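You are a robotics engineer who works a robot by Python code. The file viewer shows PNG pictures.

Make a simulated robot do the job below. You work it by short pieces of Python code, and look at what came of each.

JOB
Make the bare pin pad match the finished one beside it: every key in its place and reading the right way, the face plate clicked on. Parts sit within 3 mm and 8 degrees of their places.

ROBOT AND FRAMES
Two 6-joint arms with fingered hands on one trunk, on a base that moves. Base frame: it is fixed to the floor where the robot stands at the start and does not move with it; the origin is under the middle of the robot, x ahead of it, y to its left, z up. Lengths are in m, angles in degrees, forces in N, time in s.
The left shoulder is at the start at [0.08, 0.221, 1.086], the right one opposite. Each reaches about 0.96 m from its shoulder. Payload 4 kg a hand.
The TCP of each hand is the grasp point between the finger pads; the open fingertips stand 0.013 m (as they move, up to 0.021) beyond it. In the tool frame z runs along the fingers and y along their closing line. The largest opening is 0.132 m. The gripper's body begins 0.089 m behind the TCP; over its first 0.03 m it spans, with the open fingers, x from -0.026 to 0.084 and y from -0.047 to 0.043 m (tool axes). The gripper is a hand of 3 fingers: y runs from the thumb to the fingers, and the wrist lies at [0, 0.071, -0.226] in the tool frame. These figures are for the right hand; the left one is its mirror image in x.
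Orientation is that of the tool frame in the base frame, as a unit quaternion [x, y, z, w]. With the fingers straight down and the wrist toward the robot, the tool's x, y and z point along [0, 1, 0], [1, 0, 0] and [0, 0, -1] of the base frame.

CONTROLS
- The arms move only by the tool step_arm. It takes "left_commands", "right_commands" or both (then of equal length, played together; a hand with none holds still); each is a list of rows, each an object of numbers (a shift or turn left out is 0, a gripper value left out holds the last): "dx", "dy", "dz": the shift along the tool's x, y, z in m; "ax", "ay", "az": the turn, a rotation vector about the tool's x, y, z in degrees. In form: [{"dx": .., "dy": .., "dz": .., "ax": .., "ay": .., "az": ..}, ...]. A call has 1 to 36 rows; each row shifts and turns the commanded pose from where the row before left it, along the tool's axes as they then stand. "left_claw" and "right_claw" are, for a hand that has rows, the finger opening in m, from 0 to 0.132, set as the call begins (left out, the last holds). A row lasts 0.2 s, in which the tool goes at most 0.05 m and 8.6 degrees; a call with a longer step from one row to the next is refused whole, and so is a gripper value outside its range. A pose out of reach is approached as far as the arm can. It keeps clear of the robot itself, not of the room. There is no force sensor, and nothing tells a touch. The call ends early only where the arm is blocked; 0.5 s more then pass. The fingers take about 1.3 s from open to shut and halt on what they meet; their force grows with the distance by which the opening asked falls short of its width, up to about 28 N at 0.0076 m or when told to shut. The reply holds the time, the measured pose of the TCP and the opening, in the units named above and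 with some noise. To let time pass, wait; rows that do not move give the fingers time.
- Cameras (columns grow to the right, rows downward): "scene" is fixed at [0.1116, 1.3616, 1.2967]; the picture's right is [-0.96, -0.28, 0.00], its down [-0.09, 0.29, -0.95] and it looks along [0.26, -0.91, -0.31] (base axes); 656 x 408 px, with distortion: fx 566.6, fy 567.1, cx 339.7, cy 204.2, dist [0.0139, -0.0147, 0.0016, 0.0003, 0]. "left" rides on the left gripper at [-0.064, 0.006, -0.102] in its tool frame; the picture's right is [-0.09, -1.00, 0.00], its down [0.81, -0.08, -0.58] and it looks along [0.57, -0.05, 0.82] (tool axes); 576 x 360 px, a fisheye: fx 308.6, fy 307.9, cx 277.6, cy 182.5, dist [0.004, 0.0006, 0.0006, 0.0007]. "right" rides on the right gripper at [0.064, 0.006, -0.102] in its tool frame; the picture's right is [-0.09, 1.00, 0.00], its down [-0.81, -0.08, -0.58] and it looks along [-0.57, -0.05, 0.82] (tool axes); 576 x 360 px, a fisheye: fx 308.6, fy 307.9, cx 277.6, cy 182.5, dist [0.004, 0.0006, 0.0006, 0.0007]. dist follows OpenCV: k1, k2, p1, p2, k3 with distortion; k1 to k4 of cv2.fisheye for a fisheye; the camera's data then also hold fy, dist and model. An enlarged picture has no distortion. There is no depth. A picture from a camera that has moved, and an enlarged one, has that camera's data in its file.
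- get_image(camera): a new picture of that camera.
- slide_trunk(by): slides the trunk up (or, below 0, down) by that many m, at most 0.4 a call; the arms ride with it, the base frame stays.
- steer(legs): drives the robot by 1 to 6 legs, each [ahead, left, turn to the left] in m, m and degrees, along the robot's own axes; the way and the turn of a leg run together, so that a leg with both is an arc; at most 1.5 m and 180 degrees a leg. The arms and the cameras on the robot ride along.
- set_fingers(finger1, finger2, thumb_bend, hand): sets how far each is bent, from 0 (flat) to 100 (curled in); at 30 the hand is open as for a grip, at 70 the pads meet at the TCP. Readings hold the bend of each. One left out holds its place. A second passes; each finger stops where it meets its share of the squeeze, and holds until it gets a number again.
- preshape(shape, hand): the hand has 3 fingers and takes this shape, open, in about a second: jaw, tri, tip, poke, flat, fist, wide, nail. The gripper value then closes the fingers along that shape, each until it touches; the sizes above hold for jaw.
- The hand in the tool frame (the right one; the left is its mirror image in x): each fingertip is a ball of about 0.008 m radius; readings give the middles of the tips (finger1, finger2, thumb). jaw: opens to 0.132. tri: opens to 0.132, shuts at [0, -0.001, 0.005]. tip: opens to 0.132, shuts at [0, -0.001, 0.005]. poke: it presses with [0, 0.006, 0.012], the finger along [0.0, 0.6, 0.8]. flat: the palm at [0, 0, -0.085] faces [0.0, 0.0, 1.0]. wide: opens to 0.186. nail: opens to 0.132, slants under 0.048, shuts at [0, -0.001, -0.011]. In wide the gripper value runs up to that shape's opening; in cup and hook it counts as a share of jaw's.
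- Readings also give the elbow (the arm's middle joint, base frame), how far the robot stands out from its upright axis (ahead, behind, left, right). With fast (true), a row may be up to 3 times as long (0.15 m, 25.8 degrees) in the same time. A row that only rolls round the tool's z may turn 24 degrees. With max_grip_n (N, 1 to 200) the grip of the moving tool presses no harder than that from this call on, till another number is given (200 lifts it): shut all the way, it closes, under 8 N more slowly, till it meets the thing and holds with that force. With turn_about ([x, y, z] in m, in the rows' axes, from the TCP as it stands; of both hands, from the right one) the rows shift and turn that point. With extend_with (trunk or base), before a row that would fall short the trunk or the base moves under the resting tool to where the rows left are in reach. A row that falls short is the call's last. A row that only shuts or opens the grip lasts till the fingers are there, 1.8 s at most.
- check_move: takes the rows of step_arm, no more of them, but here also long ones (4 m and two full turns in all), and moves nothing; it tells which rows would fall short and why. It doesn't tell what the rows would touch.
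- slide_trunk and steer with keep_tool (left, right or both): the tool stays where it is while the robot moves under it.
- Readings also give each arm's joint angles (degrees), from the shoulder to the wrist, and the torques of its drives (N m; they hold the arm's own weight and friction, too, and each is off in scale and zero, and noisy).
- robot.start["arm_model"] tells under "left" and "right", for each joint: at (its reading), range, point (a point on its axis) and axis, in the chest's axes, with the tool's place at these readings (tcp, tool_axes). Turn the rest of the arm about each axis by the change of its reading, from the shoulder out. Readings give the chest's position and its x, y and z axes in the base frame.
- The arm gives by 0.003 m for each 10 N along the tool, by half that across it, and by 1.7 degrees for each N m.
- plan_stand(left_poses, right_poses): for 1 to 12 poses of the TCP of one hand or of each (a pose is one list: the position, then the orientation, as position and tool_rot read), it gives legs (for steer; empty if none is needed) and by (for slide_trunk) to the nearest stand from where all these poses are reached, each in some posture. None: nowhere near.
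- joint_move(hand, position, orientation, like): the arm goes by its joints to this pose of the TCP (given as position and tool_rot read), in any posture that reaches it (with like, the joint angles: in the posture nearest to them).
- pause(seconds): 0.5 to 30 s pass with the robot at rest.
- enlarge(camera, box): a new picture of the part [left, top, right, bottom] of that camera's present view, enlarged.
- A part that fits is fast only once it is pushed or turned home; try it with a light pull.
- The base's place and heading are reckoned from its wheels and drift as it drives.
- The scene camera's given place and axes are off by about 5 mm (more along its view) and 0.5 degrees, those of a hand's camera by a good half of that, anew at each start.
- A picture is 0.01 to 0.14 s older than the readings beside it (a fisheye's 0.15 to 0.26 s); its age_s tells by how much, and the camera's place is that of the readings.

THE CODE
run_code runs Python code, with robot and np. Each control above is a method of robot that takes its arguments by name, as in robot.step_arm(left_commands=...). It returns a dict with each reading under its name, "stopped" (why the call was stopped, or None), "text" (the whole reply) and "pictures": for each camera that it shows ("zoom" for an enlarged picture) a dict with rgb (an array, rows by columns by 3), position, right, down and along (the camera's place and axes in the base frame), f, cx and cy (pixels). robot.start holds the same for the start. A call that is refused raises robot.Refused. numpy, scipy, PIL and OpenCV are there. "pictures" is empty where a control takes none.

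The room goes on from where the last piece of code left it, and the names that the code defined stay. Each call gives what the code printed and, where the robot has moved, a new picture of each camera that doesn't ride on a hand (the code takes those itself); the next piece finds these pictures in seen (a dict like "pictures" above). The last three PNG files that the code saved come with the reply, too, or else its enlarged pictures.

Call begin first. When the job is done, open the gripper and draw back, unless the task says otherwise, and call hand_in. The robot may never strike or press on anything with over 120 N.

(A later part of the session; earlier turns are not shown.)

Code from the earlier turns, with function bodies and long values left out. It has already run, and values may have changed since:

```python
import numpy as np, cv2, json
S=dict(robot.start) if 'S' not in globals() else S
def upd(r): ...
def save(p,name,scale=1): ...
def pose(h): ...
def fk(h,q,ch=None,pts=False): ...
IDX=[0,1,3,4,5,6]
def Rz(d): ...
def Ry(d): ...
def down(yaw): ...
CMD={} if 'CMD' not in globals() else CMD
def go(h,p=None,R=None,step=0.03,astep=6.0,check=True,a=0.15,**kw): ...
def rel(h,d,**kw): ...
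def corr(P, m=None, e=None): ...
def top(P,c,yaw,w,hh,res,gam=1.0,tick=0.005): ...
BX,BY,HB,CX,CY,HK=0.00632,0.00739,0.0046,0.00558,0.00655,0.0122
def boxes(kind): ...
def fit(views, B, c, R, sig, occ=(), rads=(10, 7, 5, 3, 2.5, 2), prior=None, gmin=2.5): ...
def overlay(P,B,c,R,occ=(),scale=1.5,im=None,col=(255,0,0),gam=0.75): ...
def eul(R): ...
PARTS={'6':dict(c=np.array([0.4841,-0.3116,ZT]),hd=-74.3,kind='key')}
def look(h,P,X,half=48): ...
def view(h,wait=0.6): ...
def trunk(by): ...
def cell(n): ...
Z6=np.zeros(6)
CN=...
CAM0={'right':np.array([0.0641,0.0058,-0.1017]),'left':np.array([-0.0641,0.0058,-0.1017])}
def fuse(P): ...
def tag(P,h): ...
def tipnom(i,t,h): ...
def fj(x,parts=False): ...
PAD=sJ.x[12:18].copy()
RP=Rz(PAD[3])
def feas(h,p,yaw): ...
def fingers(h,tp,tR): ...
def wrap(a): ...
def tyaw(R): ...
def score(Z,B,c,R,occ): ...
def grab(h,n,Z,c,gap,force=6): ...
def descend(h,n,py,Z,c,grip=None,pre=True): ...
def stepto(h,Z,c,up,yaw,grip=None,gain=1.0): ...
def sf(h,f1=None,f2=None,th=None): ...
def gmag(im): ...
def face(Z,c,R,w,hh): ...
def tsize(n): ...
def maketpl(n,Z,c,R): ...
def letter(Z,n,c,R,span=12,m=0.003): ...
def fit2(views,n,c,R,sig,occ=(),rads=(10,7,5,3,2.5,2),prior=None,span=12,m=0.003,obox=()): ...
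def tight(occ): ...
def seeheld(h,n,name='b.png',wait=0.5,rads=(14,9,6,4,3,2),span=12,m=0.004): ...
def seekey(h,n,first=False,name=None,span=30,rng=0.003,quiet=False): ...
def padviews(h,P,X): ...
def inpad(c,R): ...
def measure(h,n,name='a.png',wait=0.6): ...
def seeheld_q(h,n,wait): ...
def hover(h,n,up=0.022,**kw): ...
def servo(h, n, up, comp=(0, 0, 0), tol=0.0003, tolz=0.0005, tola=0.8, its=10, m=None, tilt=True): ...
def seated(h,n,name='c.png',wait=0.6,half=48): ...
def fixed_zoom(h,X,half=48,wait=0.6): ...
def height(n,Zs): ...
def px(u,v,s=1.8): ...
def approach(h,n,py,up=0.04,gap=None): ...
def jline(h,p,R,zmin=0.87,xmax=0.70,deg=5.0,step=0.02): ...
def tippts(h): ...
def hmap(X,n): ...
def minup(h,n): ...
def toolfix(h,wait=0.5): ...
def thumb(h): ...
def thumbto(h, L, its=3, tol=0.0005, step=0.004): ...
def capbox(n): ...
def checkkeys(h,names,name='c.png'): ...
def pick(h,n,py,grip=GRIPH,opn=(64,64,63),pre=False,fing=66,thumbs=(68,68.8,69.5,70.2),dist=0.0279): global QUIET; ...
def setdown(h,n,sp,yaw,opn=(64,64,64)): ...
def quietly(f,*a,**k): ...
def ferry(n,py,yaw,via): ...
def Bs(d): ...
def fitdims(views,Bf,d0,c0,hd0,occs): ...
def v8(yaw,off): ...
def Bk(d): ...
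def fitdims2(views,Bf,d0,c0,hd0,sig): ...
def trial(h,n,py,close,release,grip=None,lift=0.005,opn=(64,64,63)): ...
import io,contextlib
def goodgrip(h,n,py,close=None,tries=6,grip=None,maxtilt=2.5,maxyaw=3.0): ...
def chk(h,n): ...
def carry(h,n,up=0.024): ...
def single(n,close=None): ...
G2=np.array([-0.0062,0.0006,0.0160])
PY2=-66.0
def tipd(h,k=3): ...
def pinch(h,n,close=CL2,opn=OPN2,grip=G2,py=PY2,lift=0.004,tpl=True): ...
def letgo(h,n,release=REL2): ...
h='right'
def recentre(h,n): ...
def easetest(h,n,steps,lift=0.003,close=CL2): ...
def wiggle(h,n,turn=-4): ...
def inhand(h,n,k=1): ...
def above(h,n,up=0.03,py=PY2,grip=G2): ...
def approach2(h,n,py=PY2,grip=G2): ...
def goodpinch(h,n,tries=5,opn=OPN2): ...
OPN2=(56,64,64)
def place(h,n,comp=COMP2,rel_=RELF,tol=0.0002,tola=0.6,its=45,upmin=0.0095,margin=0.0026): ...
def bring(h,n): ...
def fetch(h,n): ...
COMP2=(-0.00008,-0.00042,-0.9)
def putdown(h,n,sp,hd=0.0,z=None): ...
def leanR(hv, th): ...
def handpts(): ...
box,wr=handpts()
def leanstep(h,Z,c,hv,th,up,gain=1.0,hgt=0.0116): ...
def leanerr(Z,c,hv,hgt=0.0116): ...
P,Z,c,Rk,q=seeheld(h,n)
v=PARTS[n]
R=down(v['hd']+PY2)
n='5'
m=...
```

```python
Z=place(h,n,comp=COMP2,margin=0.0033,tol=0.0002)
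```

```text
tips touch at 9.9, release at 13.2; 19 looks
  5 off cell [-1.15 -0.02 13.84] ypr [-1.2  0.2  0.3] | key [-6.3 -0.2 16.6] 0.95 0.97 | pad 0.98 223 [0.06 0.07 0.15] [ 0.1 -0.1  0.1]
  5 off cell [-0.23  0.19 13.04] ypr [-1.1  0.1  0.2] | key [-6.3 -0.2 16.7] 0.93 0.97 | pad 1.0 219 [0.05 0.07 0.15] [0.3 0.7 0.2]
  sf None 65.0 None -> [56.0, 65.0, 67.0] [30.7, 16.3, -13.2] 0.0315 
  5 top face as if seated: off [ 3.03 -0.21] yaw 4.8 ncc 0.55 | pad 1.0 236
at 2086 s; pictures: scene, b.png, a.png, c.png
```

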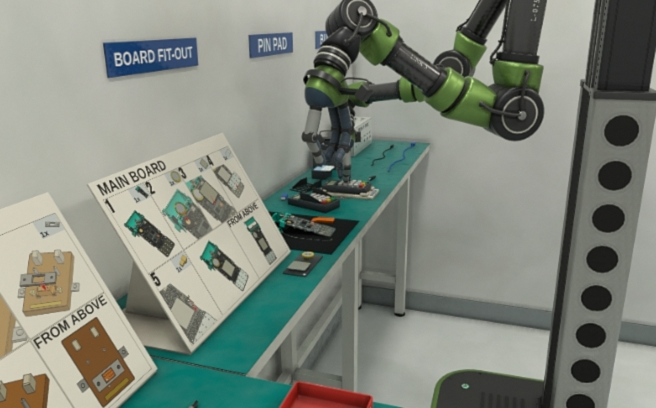

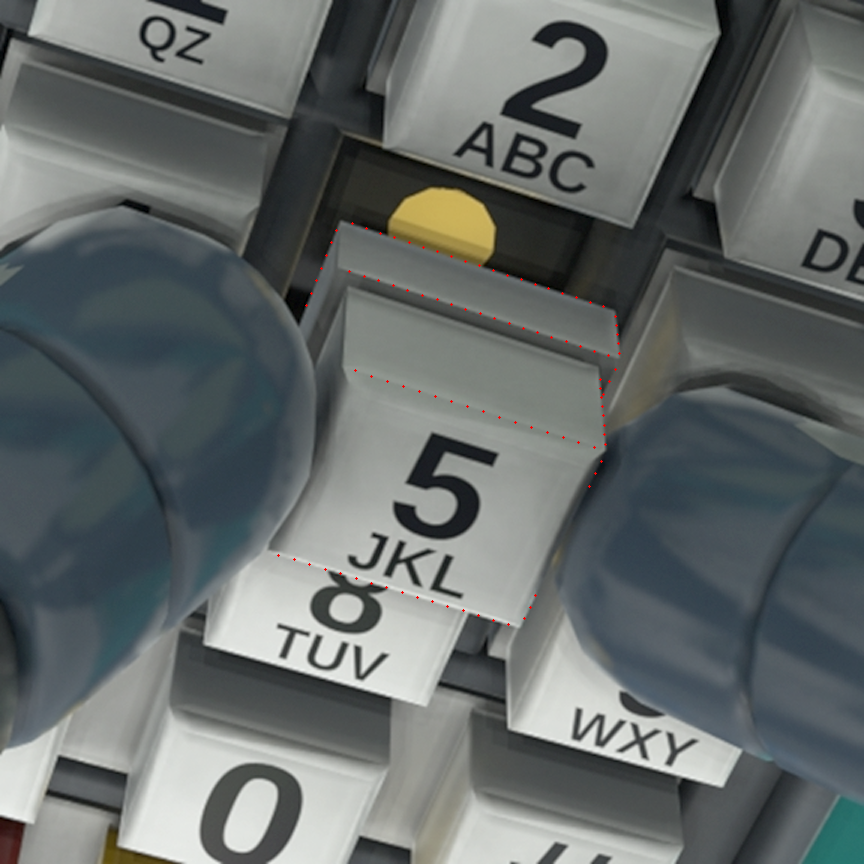

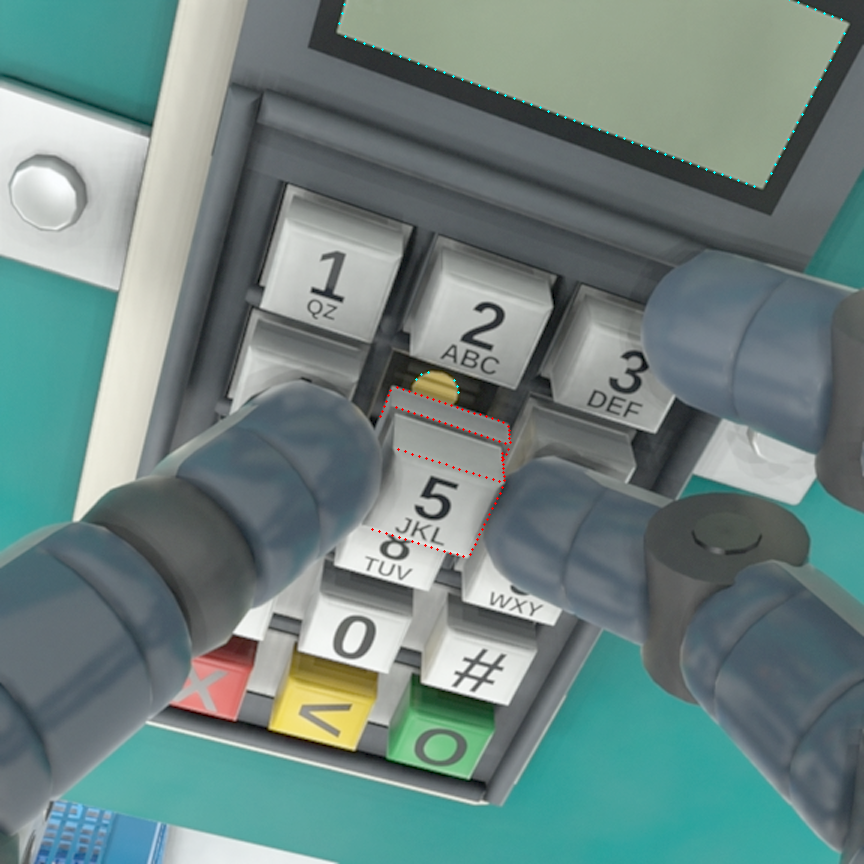

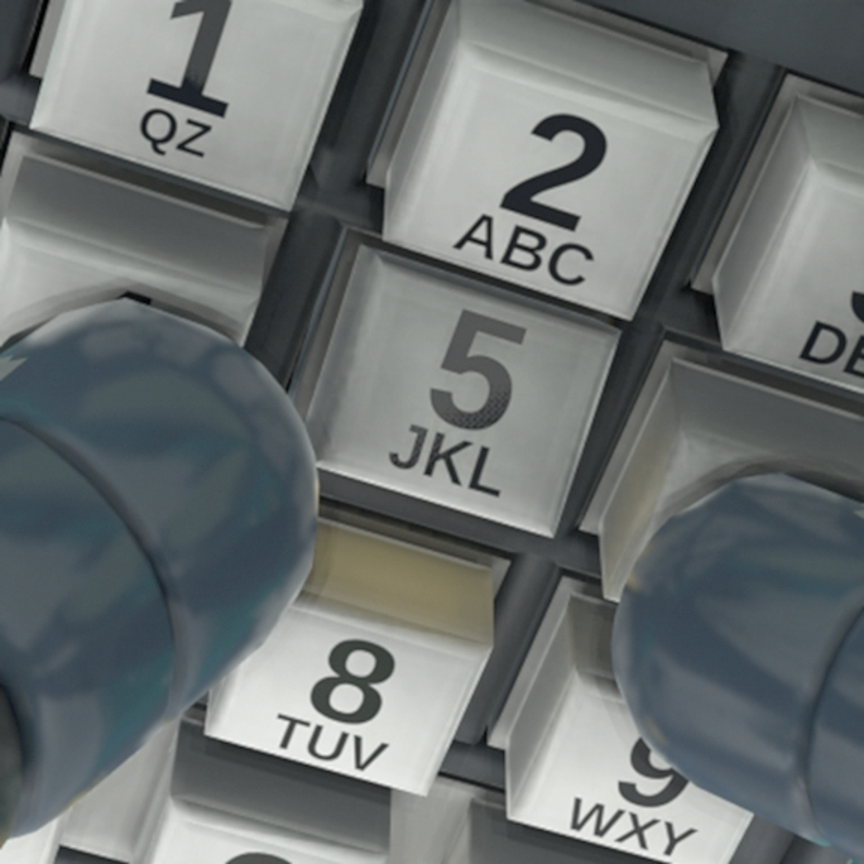

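```python
rel(h,[0,0,0.012],step=0.004)
for i in range(4):
    quietly(sf,h,45,45,50)
    if np.abs(np.array(S[h+'_bend'])-[45,45,50]).max()<1.5: break
c0=PAD[:3]+RP@cell('5')
Z1,qp=fixed_zoom(h,c0+[0,0,0.009]); print(qp)
go(h,CMD[h][0]+[0.008,-0.035,0.005],down(-85),step=0.01); Z2,qp=fixed_zoom(h,c0+[0,0,0.009]); print(qp)
B=boxes('key'); best=None
for pit in (14,20,26,32):
  for dz in (0.002,0.0035):
    R0=RP@Ry(pit); c,R,q=fit2([Z1,Z2],'5',c0+RP@np.array([-0.001,0,dz]),R0,np.array([.002,.002,.002,10,10,5]),rads=(10,7,5,3,2),span=8,m=0.004)
    lp,Rp=inpad(c,R); print(pit,dz,np.round(lp*1e3,2),np.round(eul(Rp),1),q['inl'],q['ncc'])
    if best is None or q['inl']+q['ncc']>best[0]: best=(q['inl']+q['ncc'],c,R)
_,c,R=best; save(overlay(Z1,B,c,R),'a.png'); save(overlay(Z2,B,c,R),'b.png'); W5=inpad(c,R)
print('cap edges',[(W5[0]+W5[1]@np.array([s*CX,0,HK]))*1e3 for s in (-1,1)],'base',[(W5[0]+W5[1]@np.array([s*BX,0,0]))*1e3 for s in (-1,1)])
```

```text
{'inl': 1.0, 'n': 199, 'sd': array([0.08, 0.09, 0.18])}
{'inl': 1.0, 'n': 204, 'sd': array([0.1 , 0.1 , 0.21])}
14 0.002 [16.92 -0.03  2.34] [ 1.2 16.4  0.5] 0.33 0.91
14 0.0035 [17.06 -0.01  2.48] [ 1.3 16.1  0.4] 0.35 0.91
20 0.002 [15.11 -0.07  3.14] [-0.2 25.5 -0.2] 0.56 0.93
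20 0.0035 [15.81 -0.07  2.83] [ 0.4 22.1  0.1] 0.39 0.93
26 0.002 [14.74 -0.06  3.35] [-0.3 27.6 -0.2] 0.53 0.92
26 0.0035 [14.74 -0.06  3.35] [-0.2 27.6 -0.2] 0.52 0.92
32 0.002 [14.59 -0.06  3.36] [-0.4 28.3 -0.3] 0.5 0.92
32 0.0035 [14.58 -0.06  3.36] [-0.2 28.3 -0.2] 0.49 0.92
cap edges [array([15.3984, -0.0322, 16.5243]), array([25.3422, -0.0678, 11.7747])] base [array([ 9.4182, -0.0531,  5.8604]), array([20.8058, -0.0939,  0.4212])]
at 2094 s; pictures: scene, a.png, b.png
```

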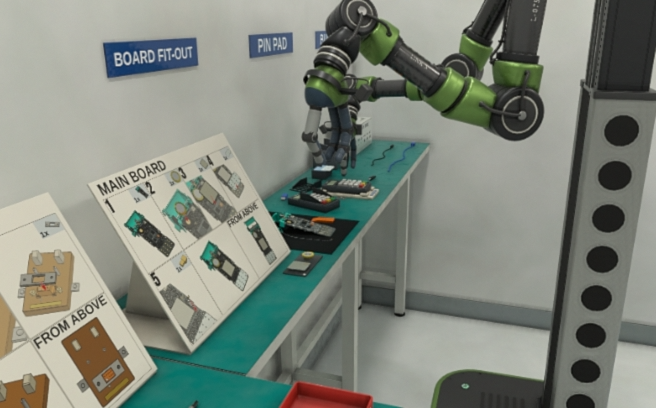

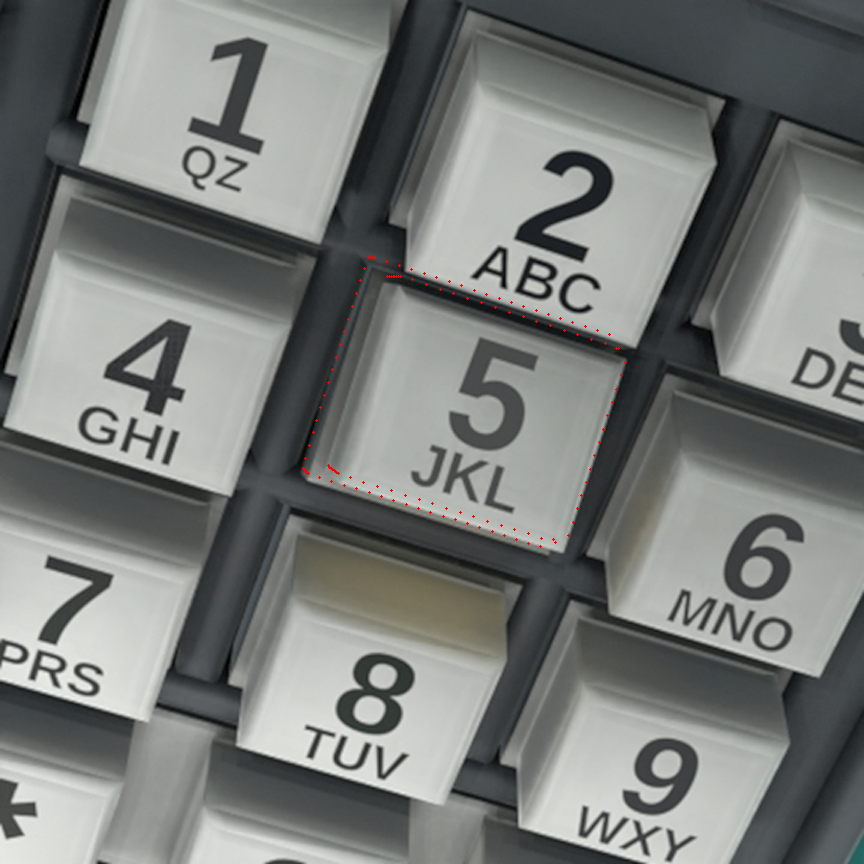

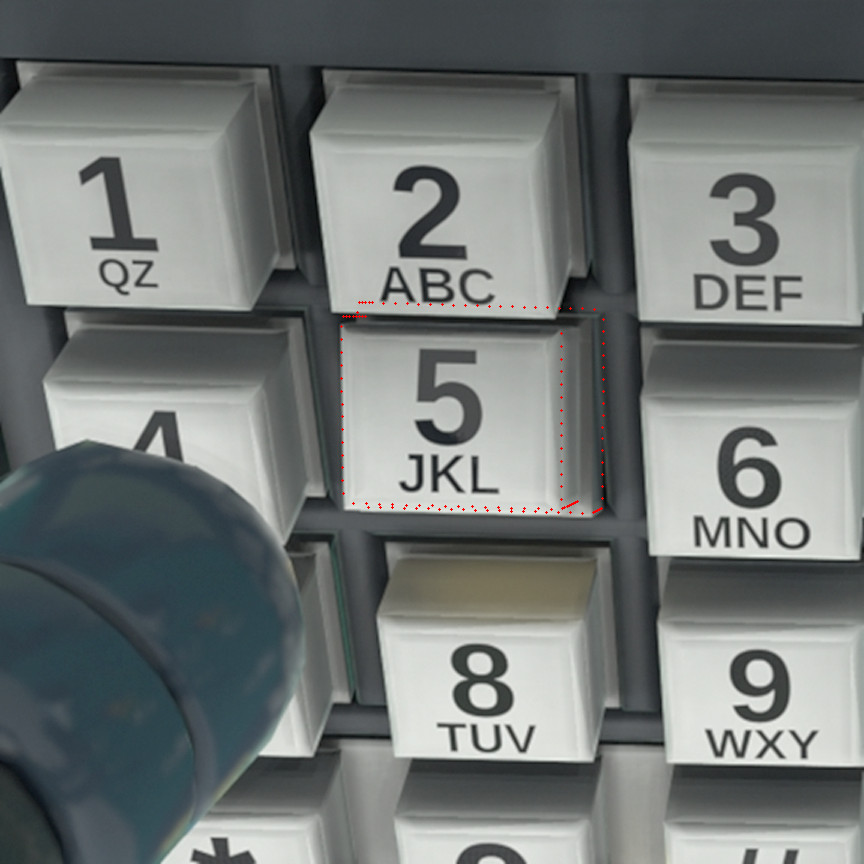

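```python
for i in range(5):
    quietly(sf,h,35,35,69); b=S[h+'_bend']
    if abs(b[0]-35)<1.5 and abs(b[1]-35)<1.5 and abs(b[2]-69)<1.5: break
upd(robot.pause(seconds=1.0)); print(S[h+'_bend'])
R=down(-88); go(h,PAD[:3]+RP@np.array([0.026,-0.002,0.036])-R@thumb(h),R,step=0.008)
Q,e=thumbto(h,(0.026,-0.002,0.029),tol=0.0007); Q,e=thumbto(h,(0.026,-0.002,0.0250),tol=0.0005,step=0.002)
ims=[]
def shot(Q,e):
    Z=corr(look(h,Q,c0+[0,0,0.012],48),Z6,e); return (255*(Z['rgb']/255.)**0.7)
ims.append(shot(Q,e))
for i in range(5):
    rel(h,RP@np.array([-0.0013,0,0]),step=0.0007); Q,e=thumbto(h,(0,0,0),its=0); ims.append(shot(Q,e)); print('   ',S[h+'_fingertips'][2],((CMD[h][0]-Q['tp'])*1e3).round(1))
    if CMD[h][0][2]-Q['tp'][2]<-0.0022: break
while len(ims)<6: ims.append(ims[0]*0)
save(np.vstack([np.hstack(ims[:3]),np.hstack(ims[3:])]),'a.png',0.8)
```

```text
[35.0, 35.0, 69.0]
  thumb at [26.  -2.  29.3] cmd-meas z 0.0
  thumb at [26.3 -3.  25.2] cmd-meas z -0.7
  thumb at [25.9 -2.8 25.8] cmd-meas z -1.2
    [-0.0001, -0.0109, 0.006] [-1.3 -0.4 -1.2]
  thumb at [25.2 -3.1 26.7] cmd-meas z -2.1
    [-0.0002, -0.0095, 0.0045] [-1.9 -1.4 -2.1]
  thumb at [23.3 -2.5 25.7] cmd-meas z -1.1
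    [-0.0002, -0.0116, 0.0026] [-1.4 -0.  -1.1]
  thumb at [23.  -4.3 26.6] cmd-meas z -2.0
    [-0.0006, -0.0105, 0.0044] [-2.3  0.7 -2. ]
  thumb at [22.3 -5.3 27.5] cmd-meas z -2.9
    [-0.0002, -0.0092, 0.0035] [-2.8  0.5 -2.9]
at 2118 s; pictures: scene, a.png
```

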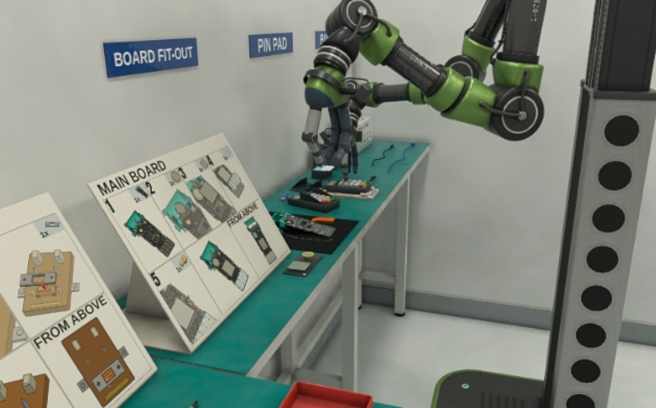

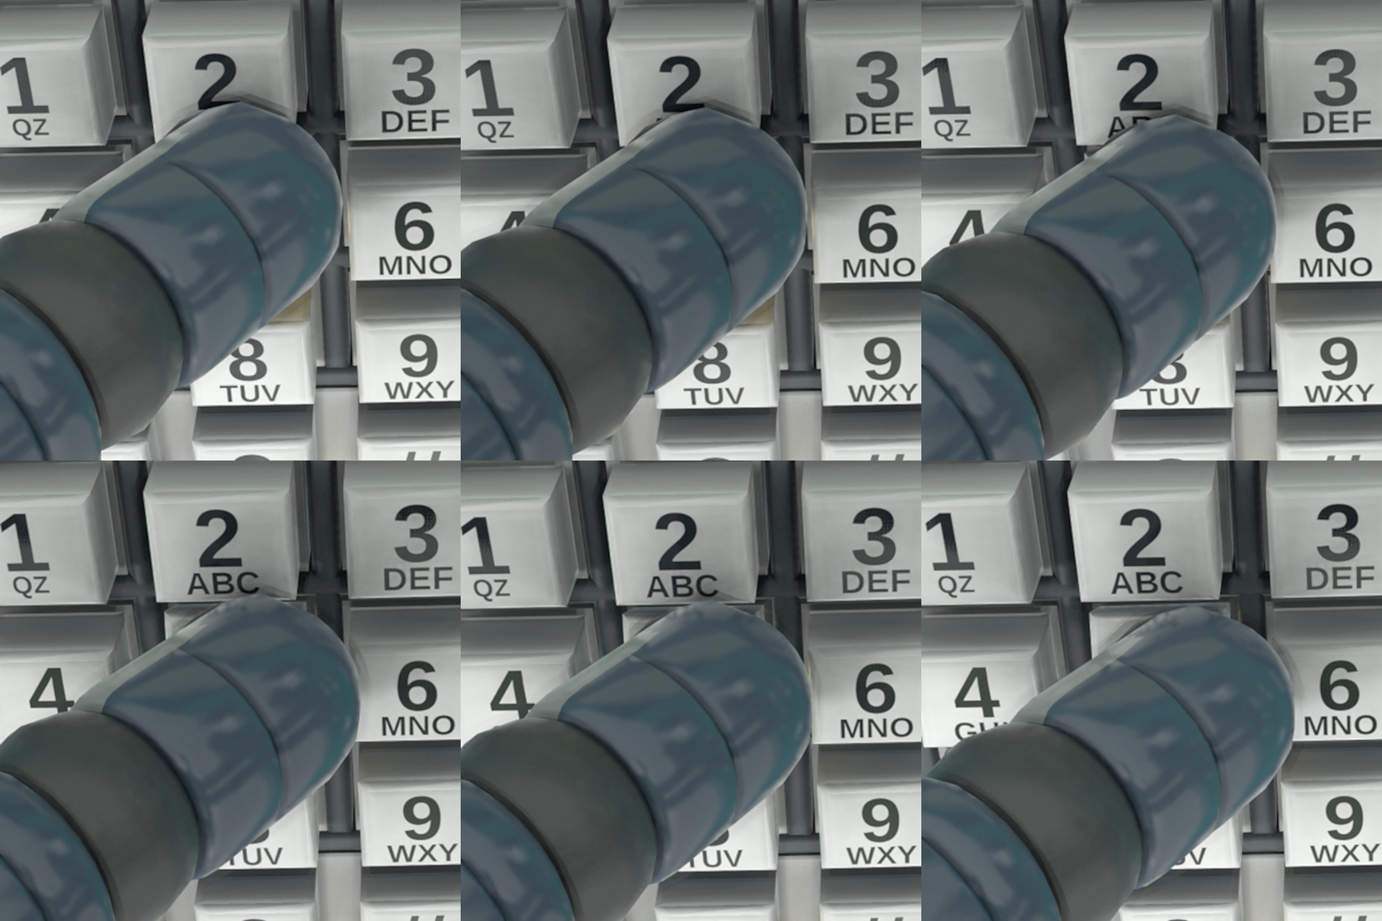

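```python
rel(h,[0,0,0.012],step=0.003); rel(h,[0,0.022,0.002],step=0.008)
Z1,qp=fixed_zoom(h,c0+[0,0,0.009]); print(qp,S[h+'_bend'])
for pit,dz,dx in ((0,0,0),(12,0.0012,-0.0005),(25,0.0025,-0.001)):
    c,R,q=fit2([Z1],'5',c0+RP@np.array([dx,0,dz]),RP@Ry(pit),np.array([.001,.001,.001,5,5,5]),rads=(10,7,5,3,2),span=8,m=0.004)
    lp,Rp=inpad(c,R); print(pit,np.round(lp*1e3,2),np.round(eul(Rp),1),q['inl'],q['ncc'])
save((255*(Z1['rgb']/255.)**0.7),'a.png',1.5)
```

```text
{'inl': 1.0, 'n': 194, 'sd': array([0.08, 0.09, 0.19])} [35.0, 35.0, 70.0]
0 [19.08 -0.24  0.4 ] [ 0.7  2.6 -0. ] 0.36 0.71
12 [17.66 -0.24  1.64] [ 0.5 12.  -0.1] 0.29 0.88
25 [14.77 -0.29  3.59] [-0.2 28.2 -0.7] 0.61 0.92
at 2121 s; pictures: scene, a.png
```

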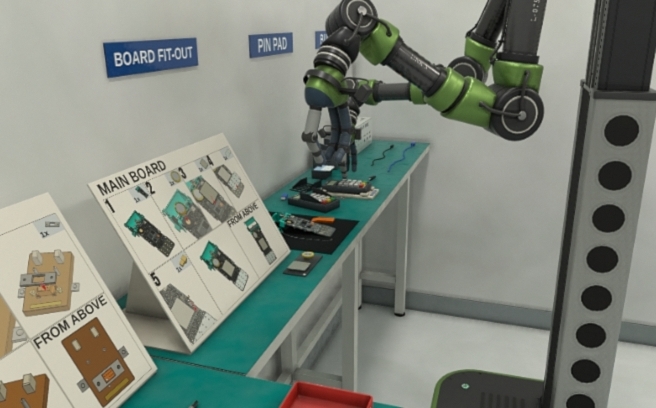

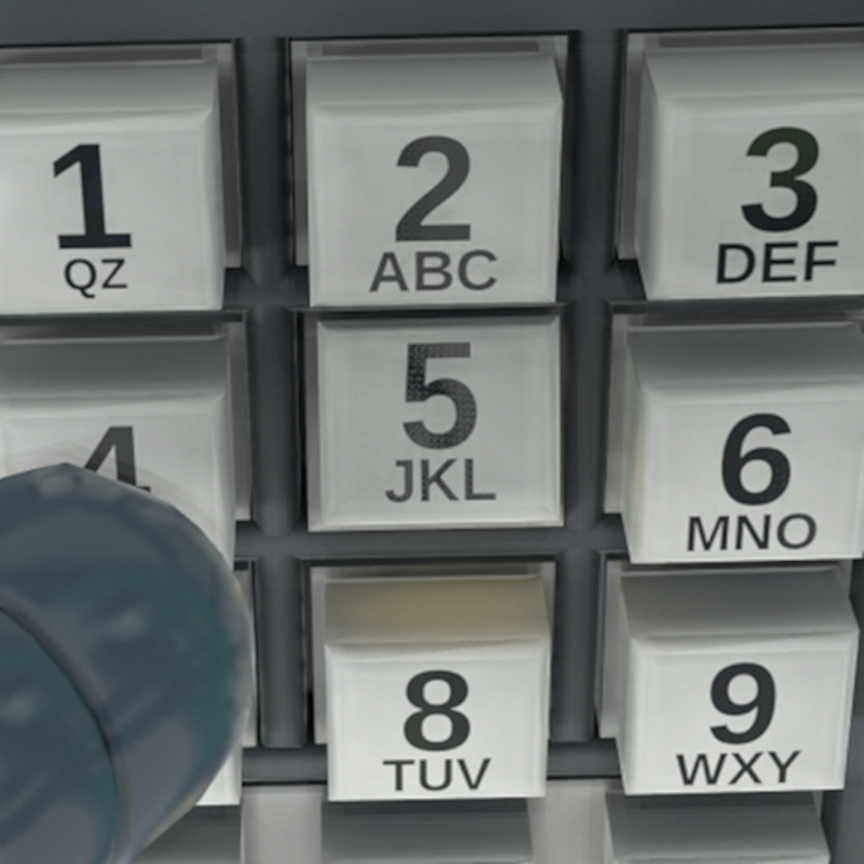

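```python
rel(h,[0,0,0.02],step=0.008)
for i in range(4):
    quietly(sf,h,40,40,40)
    if np.abs(np.array(S[h+'_bend'])-40).max()<1.5: break
def camat(X,R,dist,off=(0,0,0)):
    # TCP place such that X lies on the camera's axis at this distance
    return np.array(X)-R@(CAM0[h]+dist*CN[h][:,2])+np.array(off)
X5=PAD[:3]+RP@np.array([0.012,0,0.008])
R=Rz(-1.4)@Ry(-42)@down(-90); p=camat(X5,R,0.152); print(p, [(RP.T@(p+R@np.array(t)-PAD[:3])*1e3).round(0) for t in S[h+'_fingertips']],(p+box@R.T).min(0))
go(h,p+[0,0,0.02],R,step=0.015,astep=4); go(h,p,R,step=0.008)
Z3,qp=fixed_zoom(h,X5); print(qp,RP.T@(Z3['position']-PAD[:3])); save((255*(Z3['rgb']/255.)**0.6),'a.png',1.5)
save(top(Z3,PAD[:3]+RP@np.array([0.012,0,0.0065]),PAD[3] if len(PAD)==4 else eul(RP)[0],0.036,0.024,0.00003,gam=0.55,tick=0.001),'b.png')
```

```text
[ 0.5396 -0.2229  0.8622] [array([ 26., -60.,  44.]), array([  8., -60.,  28.]), array([17., 53., 36.])] [ 0.4396 -0.266   0.9109]
{'inl': 0.98, 'n': 382, 'sd': array([0.11, 0.09, 0.06])} [-0.0065 -0.0075  0.1596]
at 2130 s; pictures: scene, a.png, b.png
```

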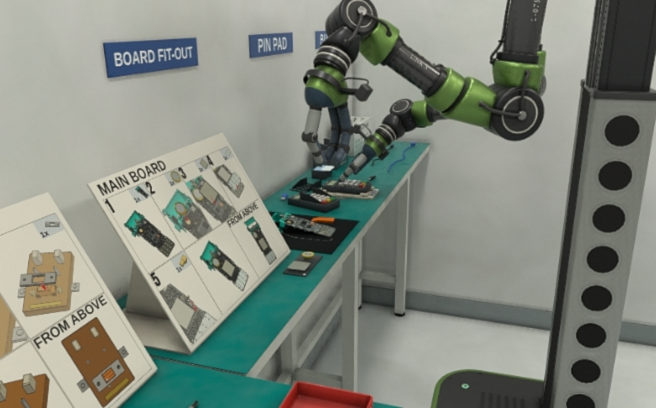

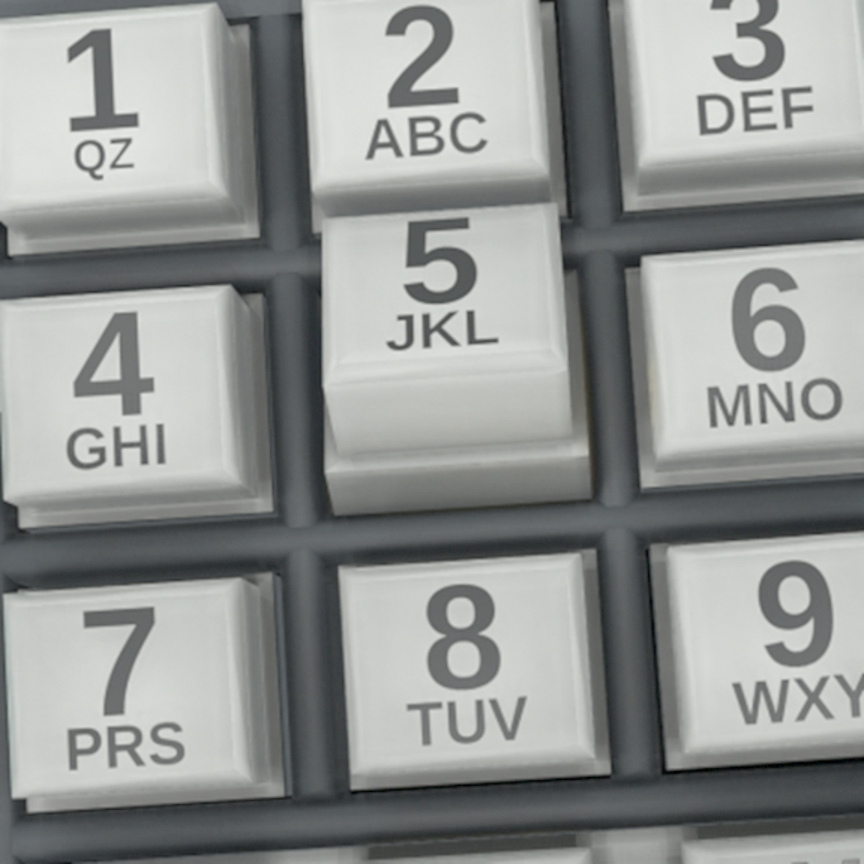

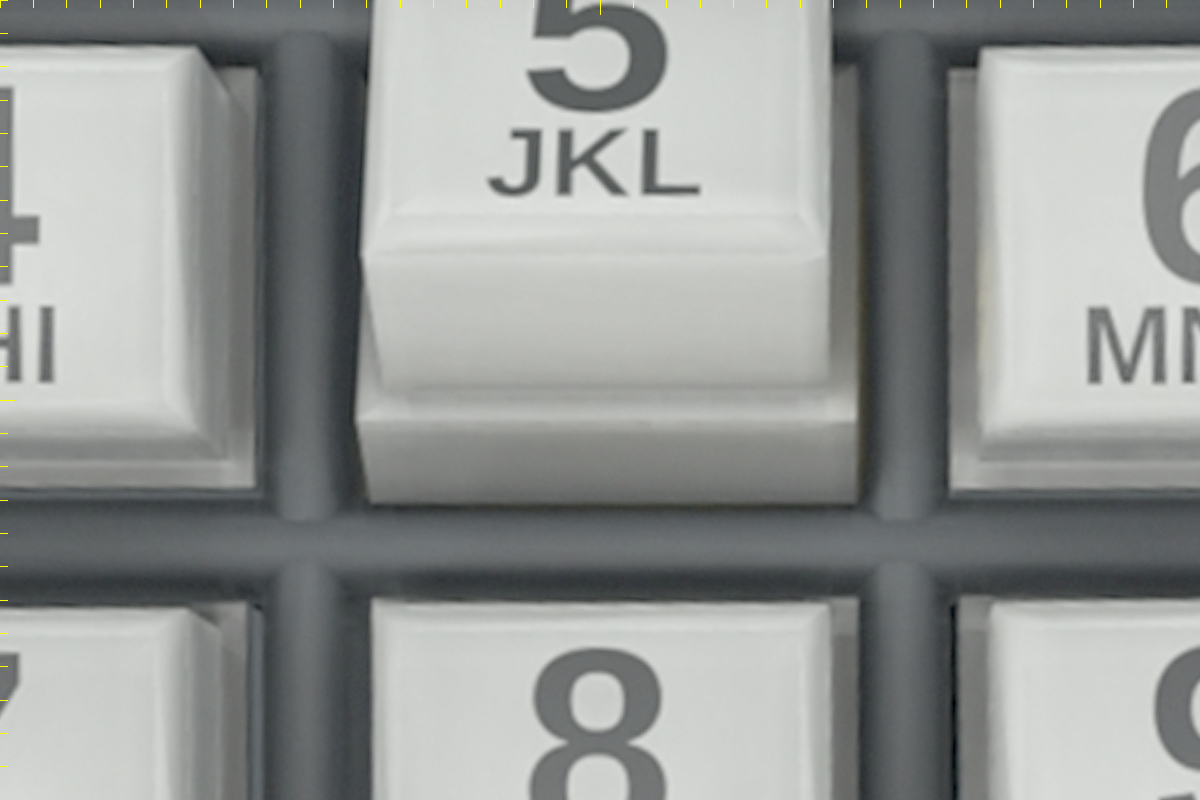

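```python
c,R,q=fit2([Z1,Z3,Z2],'5',c0+RP@np.array([-0.0012,0,0.0027]),RP@Ry(27),np.array([.001,.001,.001,5,5,5]),rads=(10,7,5,3,2),span=4,m=0.002)
lp,Rp=inpad(c,R); print(np.round(lp*1e3,2),np.round(eul(Rp),1),q)
c,R,q=fit([Z3,Z1],B,c,R,np.array([.001,.001,.001,5,5,5]),rads=(6,4,3,2))
lp,Rp=inpad(c,R); print(np.round(lp*1e3,2),np.round(eul(Rp),1),q); W5=(lp,Rp)
for nm,pt in dict(B=(-BX,0,0),A=(BX,0,0),C=(BX,0,HB),hi=(-CX,0,HK),lo=(CX,0,HK)).items(): print(nm,((lp+Rp@np.array(pt))*1e3).round(2))
save(overlay(Z3,B,c,R),'a.png')
# straight finger, in free air
R=down(-50); go(h,PAD[:3]+[0,0,0.09],R,step=0.015,astep=4)
for i in range(6):
    sf(h,45,0,45)
    if np.abs(np.array(S[h+'_bend'])-[45,0,45]).max()<1.5: break
print(S[h+'_fingertips']); P=view(h,0.6); save(P,'b.png',1.6)
```

```text
[14.47 -0.41  3.  ] [-0.3 28.3 -1.1] {'inl': 0.52, 'n': 736, 'ncc': 0.92, 'sd': array([0.033 , 0.0299, 0.0546, 0.2025, 0.2294, 0.1659])}
[14.74 -0.3   3.01] [-0.1 24.9  0. ] {'inl': 0.78, 'n': 477, 'sd': array([0.0333, 0.0391, 0.0546, 0.2379, 0.2471, 0.1709])}
B [ 9.02 -0.29  5.67]
A [20.46 -0.31  0.35]
C [22.47 -0.32  4.66]
hi [14.89 -0.3  16.4 ]
lo [24.88 -0.32 11.75]
path fails at 1.0 [   6.   16.    0.   76.   30. -115.   53.]
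Traceback (most recent call last):
  File "code146", line 8, in <module>
    R=down(-50); go(h,PAD[:3]+[0,0,0.09],R,step=0.015,astep=4)
                 ~~^^^^^^^^^^^^^^^^^^^^^^^^^^^^^^^^^^^^^^^^^^^
RuntimeError: unreachable
at 2130 s; pictures: a.png
```

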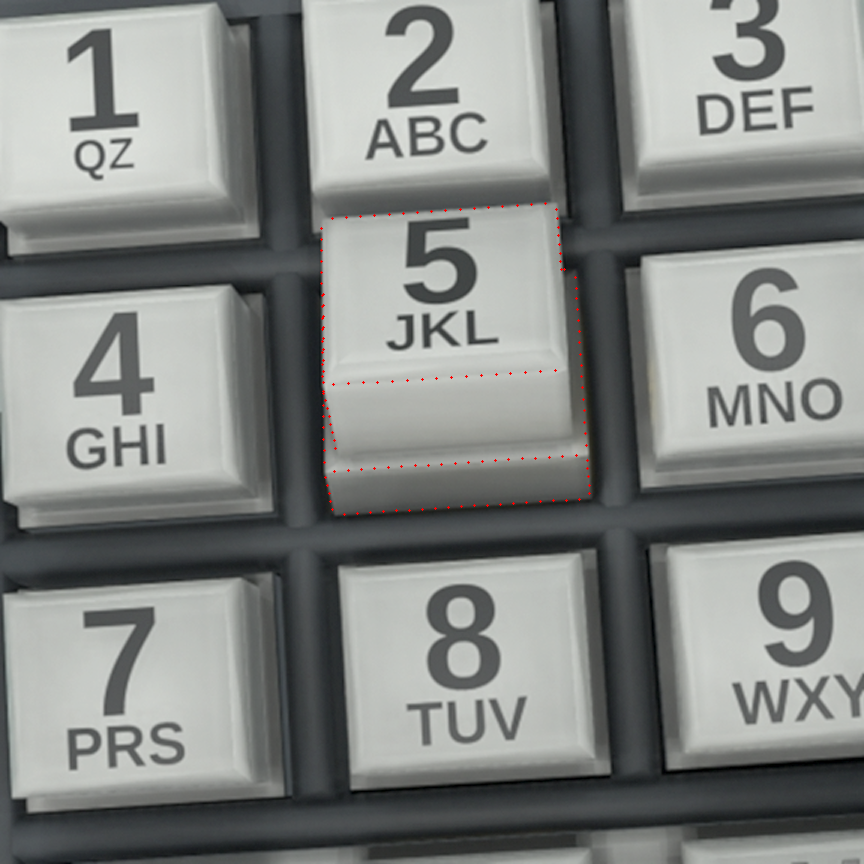

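```python
R=down(-91.4); go(h,PAD[:3]+[0.013,-0.012,0.06],R,step=0.015,astep=4)
upd(robot.step_arm(right_commands=[dict(dx=0)],max_grip_n=40))
for i in range(6):
    quietly(sf,h,35,35,69); b=S[h+'_bend']
    if abs(b[0]-35)<1.5 and abs(b[1]-35)<1.5 and abs(b[2]-69)<1.5: break
upd(robot.pause(seconds=1.0)); print(S[h+'_bend'])
go(h,PAD[:3]+RP@np.array([0.0135,-0.0015,0.037])-R@thumb(h),R,step=0.008)
Q,e=thumbto(h,(0.0135,-0.0015,0.032),tol=0.0007); Q,e=thumbto(h,(0.0135,-0.0015,0.029),tol=0.0005,step=0.002)
def state(h):
    Q,e,qp=toolfix(h); cur=RP.T@(Q['tp']+Q['tR']@thumb(h)-PAD[:3]); lag=CMD[h][0]-Q['tp']
    print('  thumb',(cur*1e3).round(1),'lag',(lag*1e3).round(1),'tip',(np.array(S[h+'_fingertips'][2])*1e3).round(1),'tq',S[h+'_joint torques']); return Q,e,cur,lag
Q,e,cur,lag0=state(h); ims=[shot(Q,e)]
for i in range(7):
    rel(h,[0,0,-0.001],step=0.0005); Q,e,cur,lag=state(h)
    if cur[2]<0.0252 or lag[2]-lag0[2]<-0.0042: break
ims.append(shot(Q,e)); save(np.hstack(ims),'a.png',1.1)
```

```text
[35.0, 35.0, 69.0]
  thumb at [13.2 -1.9 32. ] cmd-meas z 0.5
  thumb at [13.7 -1.  29. ] cmd-meas z 0.0
  thumb [13.7 -1.  28.9] lag [-1.  -0.3  0. ] tip [ -0.8 -10.9   3.7] tq [-0.13, 13.45, 0.24, 6.74, 0.39, -0.01, 0.02]
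  thumb [13.7 -1.  28.9] lag [-1.  -0.3 -1. ] tip [ -0.8 -10.9   3.7] tq [0.15, 13.51, 0.41, 7.05, 0.39, 0.01, 0.06]
  thumb [13.7 -1.1 28.2] lag [-1.  -0.2 -1.3] tip [ -0.8 -10.9   3.7] tq [0.03, 13.82, 0.52, 7.05, 0.37, 0.04, 0.07]
  thumb [13.6 -1.2 27.8] lag [-0.9 -0.1 -1.8] tip [ -0.8 -10.9   3.7] tq [0.3, 12.78, 0.21, 6.59, 0.21, 0.05, 0.0]
  thumb [13.6 -0.9 29.6] lag [-0.9 -1.1 -4.6] tip [  0.6 -10.2   3.8] tq [-0.04, 12.85, 0.13, 5.65, 0.1, 0.24, -0.05]
at 2147 s; pictures: scene, a.png
```

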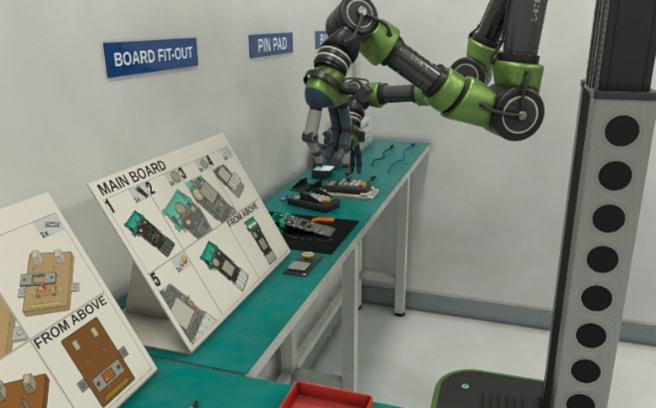

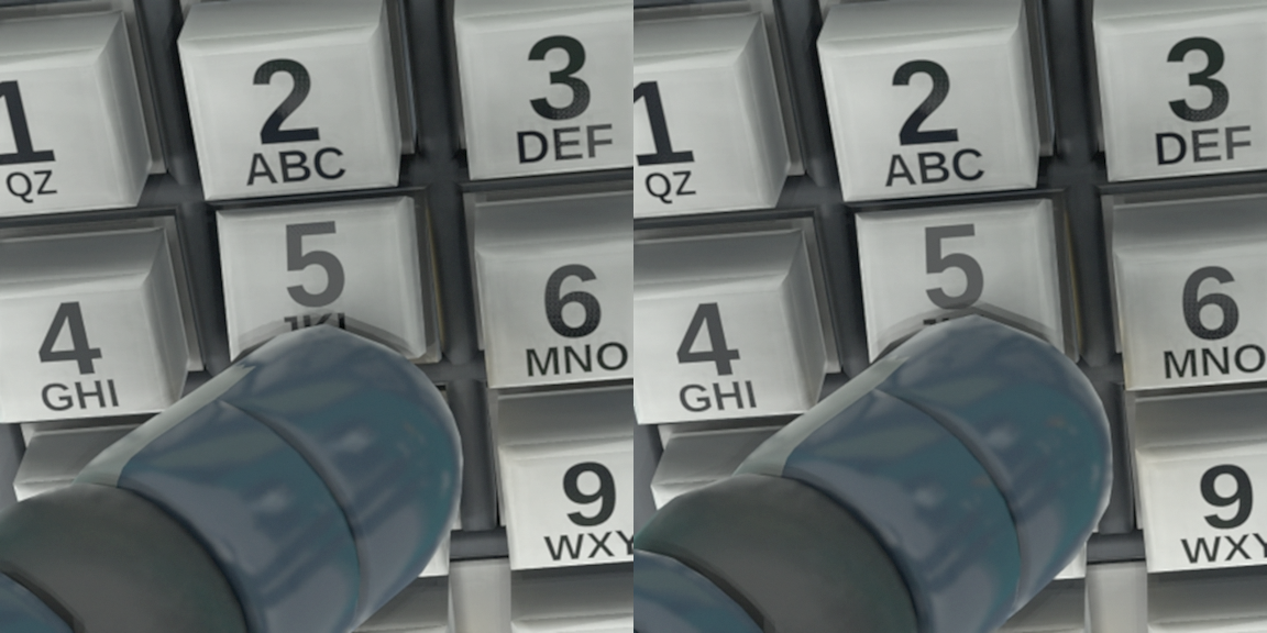

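```python
src='''
def jac(h):
    q=np.array(S[h+'_joint angles'],float); p0,R0=fk(h,q); J=np.zeros((3,7))
    for i in IDX:
        dq=np.zeros(7); dq[i]=0.1; J[:,i]=(fk(h,q+dq)[0]-p0)/np.radians(0.1)
    return J
def force(h,t0):
    J=jac(h); dt=np.array(S[h+'_joint torques'])-t0; w=np.array([1,0.6,0,1,2,2,2.])
    return -np.linalg.lstsq((J*w).T,dt*w,rcond=None)[0]     # force of the world on the hand
'''
open('lib19.py','a').write(src); exec(src)
t0=np.array([0.05,13.55,0.35,6.95,0.39,0.0,0.05])
def key5(Q,e):
    Z=corr(look(h,Q,c0+[0,0,0.012],48),Z6,e); g=cv2.cvtColor(top(Z,c0+[0,0,HK],eul(RP)[0],0.012,0.024,0.00008,tick=0),cv2.COLOR_RGB2GRAY)
    return Z,g
ims=[]
for i in range(8):
    rel(h,[0,0,-0.001],step=0.0005); Q,e,cur,lag=state(h); F=force(h,t0); print('     F',F.round(1),'meas z %.1f'%((pose(h)[0][2]-PAD[2])*1e3-4))
    ims.append(shot(Q,e))
    if cur[2]<0.0252 or F[2]>19: break
save(np.hstack([ims[0],ims[len(ims)//2],ims[-1]]),'a.png',0.8)
```

```text
thumb [13.7  6.3 25.4] lag [-0.9  0.4 -1.5] tip [  0.1 -18.9   3.1] tq [-0.11, 12.98, 0.27, 6.87, 0.36, 0.05, 0.04]
     F [-0.1 -0.2  0.8] meas z 25.1
  thumb [12.9  2.5 28.4] lag [-0.2 -2.6 -5.4] tip [ -0.2 -12.1   7.6] tq [4.23, 11.56, 0.46, 4.27, -2.44, 0.72, -0.02]
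     F [-0.9  9.5  9.7] meas z 29.0
  thumb [12.9  3.3 28.6] lag [-0.2 -3.7 -6.5] tip [  0.3 -11.8   6.1] tq [4.24, 10.89, 0.34, 4.16, -2.7, 0.84, -0.08]
     F [-1.3  9.9 11.2] meas z 28.8
  thumb [12.9  3.8 28.2] lag [-0.3 -4.2 -7.1] tip [  0.3 -11.8   6.1] tq [4.12, 10.87, 0.48, 4.22, -2.61, 1.01, -0.15]
     F [-2.   9.6 11.8] meas z 26.9
  thumb [12.7  4.3 27.1] lag [-0.1 -4.7 -7. ] tip [  0.3 -11.8   6.1] tq [4.43, 11.59, 0.29, 4.58, -2.62, 0.9, -0.1]
     F [-1.5 10.2 10. ] meas z 27.4
  thumb [12.8  4.7 26.7] lag [-0.2 -5.1 -7.6] tip [  0.3 -11.8   6.1] tq [4.6, 10.94, 0.44, 4.65, -2.84, 1.36, -0.22]
     F [-3.1 10.7 12.4] meas z 24.6
  thumb [12.8  4.6 26.6] lag [-0.2 -5.7 -8.5] tip [  0.  -11.1   6.4] tq [4.38, 10.99, 0.66, 4.14, -2.74, 1.22, -0.18]
     F [-2.7 10.1 12.7] meas z 25.7
  thumb [12.8  4.8 26.4] lag [-0.2 -5.9 -9.4] tip [  0.  -11.1   6.4] tq [4.78, 10.51, 0.3, 3.59, -2.97, 1.44, -0.28]
     F [-3.5 10.8 15.1] meas z 25.6
at 2159 s; pictures: scene, a.png
```

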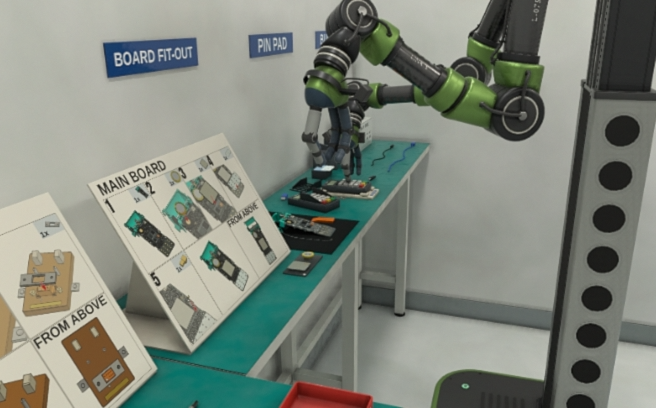

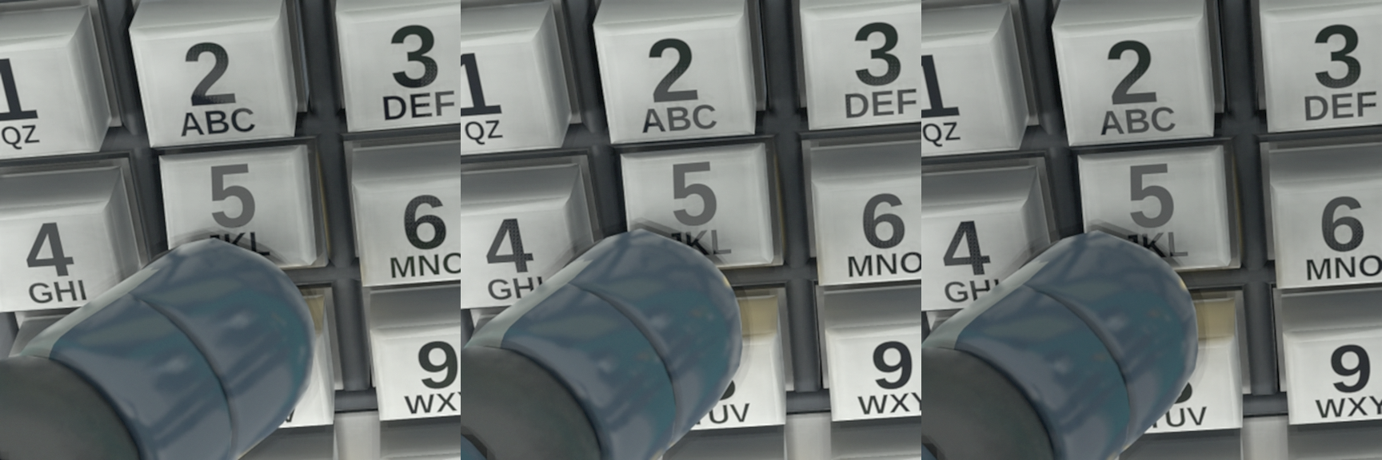

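```python
rel(h,[0,0.005,0.005],step=0.001); print(force(h,t0).round(1),S[h+'_fingertips'][2])
sf(h,None,None,64); rel(h,[0,0.002,0.014],step=0.002); print(force(h,t0).round(1))
rel(h,[0,0.012,0.004],step=0.005)
Z1,qp=fixed_zoom(h,c0+[0,0,0.009]); save((255*(Z1['rgb']/255.)**0.7),'a.png',1.5)
c,R,q=fit([Z1],B,PAD[:3]+RP@W5[0],RP@W5[1],np.array([.001,.001,.0005,3,3,3]),rads=(8,6,4,3,2)); lp,Rp=inpad(c,R); print(np.round(lp*1e3,2),np.round(eul(Rp),1),q)
```

```text
[-2.   6.4  4.9] [0.0008, -0.0095, 0.0066]
  sf None None 64 -> [35.0, 35.0, 68.0] [64.9, 65.4, -12.8] 0.0628 
[ 0.3  0.6 -0.8]
[15.5   0.25  2.88] [-4.6 19.4  1.2] {'inl': 0.52, 'n': 219, 'sd': array([0.1903, 0.0799, 0.4258, 0.4891, 0.3066, 0.3525])}
at 2166 s; pictures: scene, a.png
```

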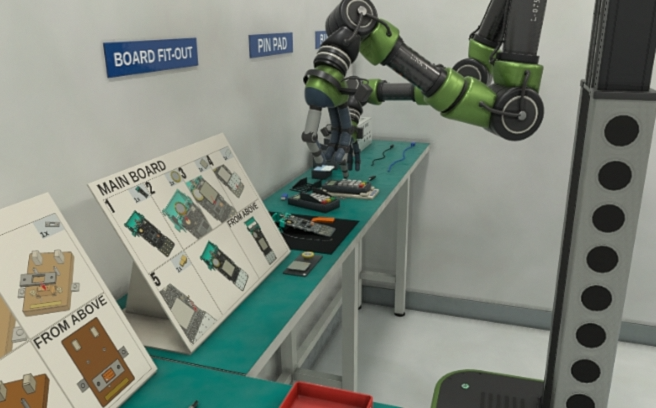

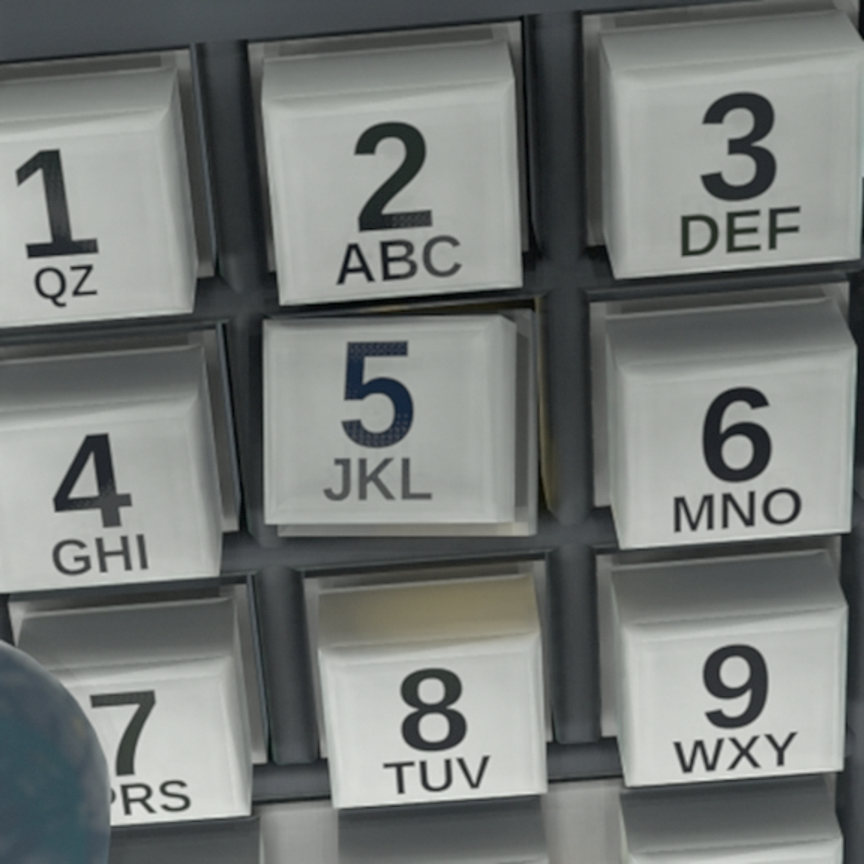

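```python
src='''
def sfw(h,f1,f2,th,n=7):
    for i in range(n):
        with contextlib.redirect_stdout(io.StringIO()): sf(h,f1,f2,th)
        if max(abs(a-b) for a,b in zip(S[h+'_bend'],(f1,f2,th)) if b is not None)<1.5: break
    print('  fingers',S[h+'_bend'],(np.array(S[h+'_fingertips'])*1e3).round(1).tolist())
def wedge(h,Za,guess):
    rel(h,[0,0,0.015],step=0.008); sfw(h,40,40,40)
    R=Rz(-1.4)@Ry(-42)@down(-90); p=camat(X5,R,0.152); go(h,p+[0,0,0.02],R,step=0.015,astep=4); go(h,p,R,step=0.008)
    Zb,qp=fixed_zoom(h,X5); best=None
    for dp in (0,-5,5):
        c,R,q=fit([Zb,Za],B,PAD[:3]+RP@guess[0],RP@guess[1]@Ry(dp),np.array([.001,.001,.001,5,5,5]),rads=(12,9,6,4,3,2))
        if best is None or q['inl']>best[2]['inl']: best=(c,R,q)
    c,R,q=best; lp,Rp=inpad(c,R); print(np.round(lp*1e3,2),np.round(eul(Rp),1),q['inl'])
    for nm,pt in dict(B=(-BX,0),A=(BX,0),C=(BX,HB),hi=(-CX,HK),lo=(CX,HK)).items(): print(nm,[((lp+Rp@np.array([pt[0],s*(BY if nm in 'ABC' else CY),pt[1]]))*1e3).round(2).tolist() for s in (1,-1)])
    save(overlay(Zb,B,c,R),'a.png'); save(overlay(Za,B,c,R),'b.png'); return lp,Rp
'''
open('lib19.py','a').write(src); exec(src)
W5=wedge(h,Z1,(W5[0]+[0,0.0005,0],Rz(-4)@W5[1]))
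```

```text
fingers [40.0, 40.0, 40.0] [[12.8, 57.7, 5.3], [-11.8, 57.9, 5.1], [0.2, -57.9, 3.8]]
[14.84  0.31  4.09] [-4.5 24.8  0.3] 0.44
B [[9.72, 8.04, 6.78], [8.53, -6.51, 6.7]]
A [[21.14, 7.13, 1.48], [19.95, -7.42, 1.4]]
C [[23.13, 6.94, 5.79], [21.93, -7.61, 5.71]]
hi [[15.48, 6.73, 17.51], [14.42, -6.27, 17.44]]
lo [[25.45, 5.93, 12.89], [24.39, -7.06, 12.82]]
at 2173 s; pictures: scene, a.png, b.png
```

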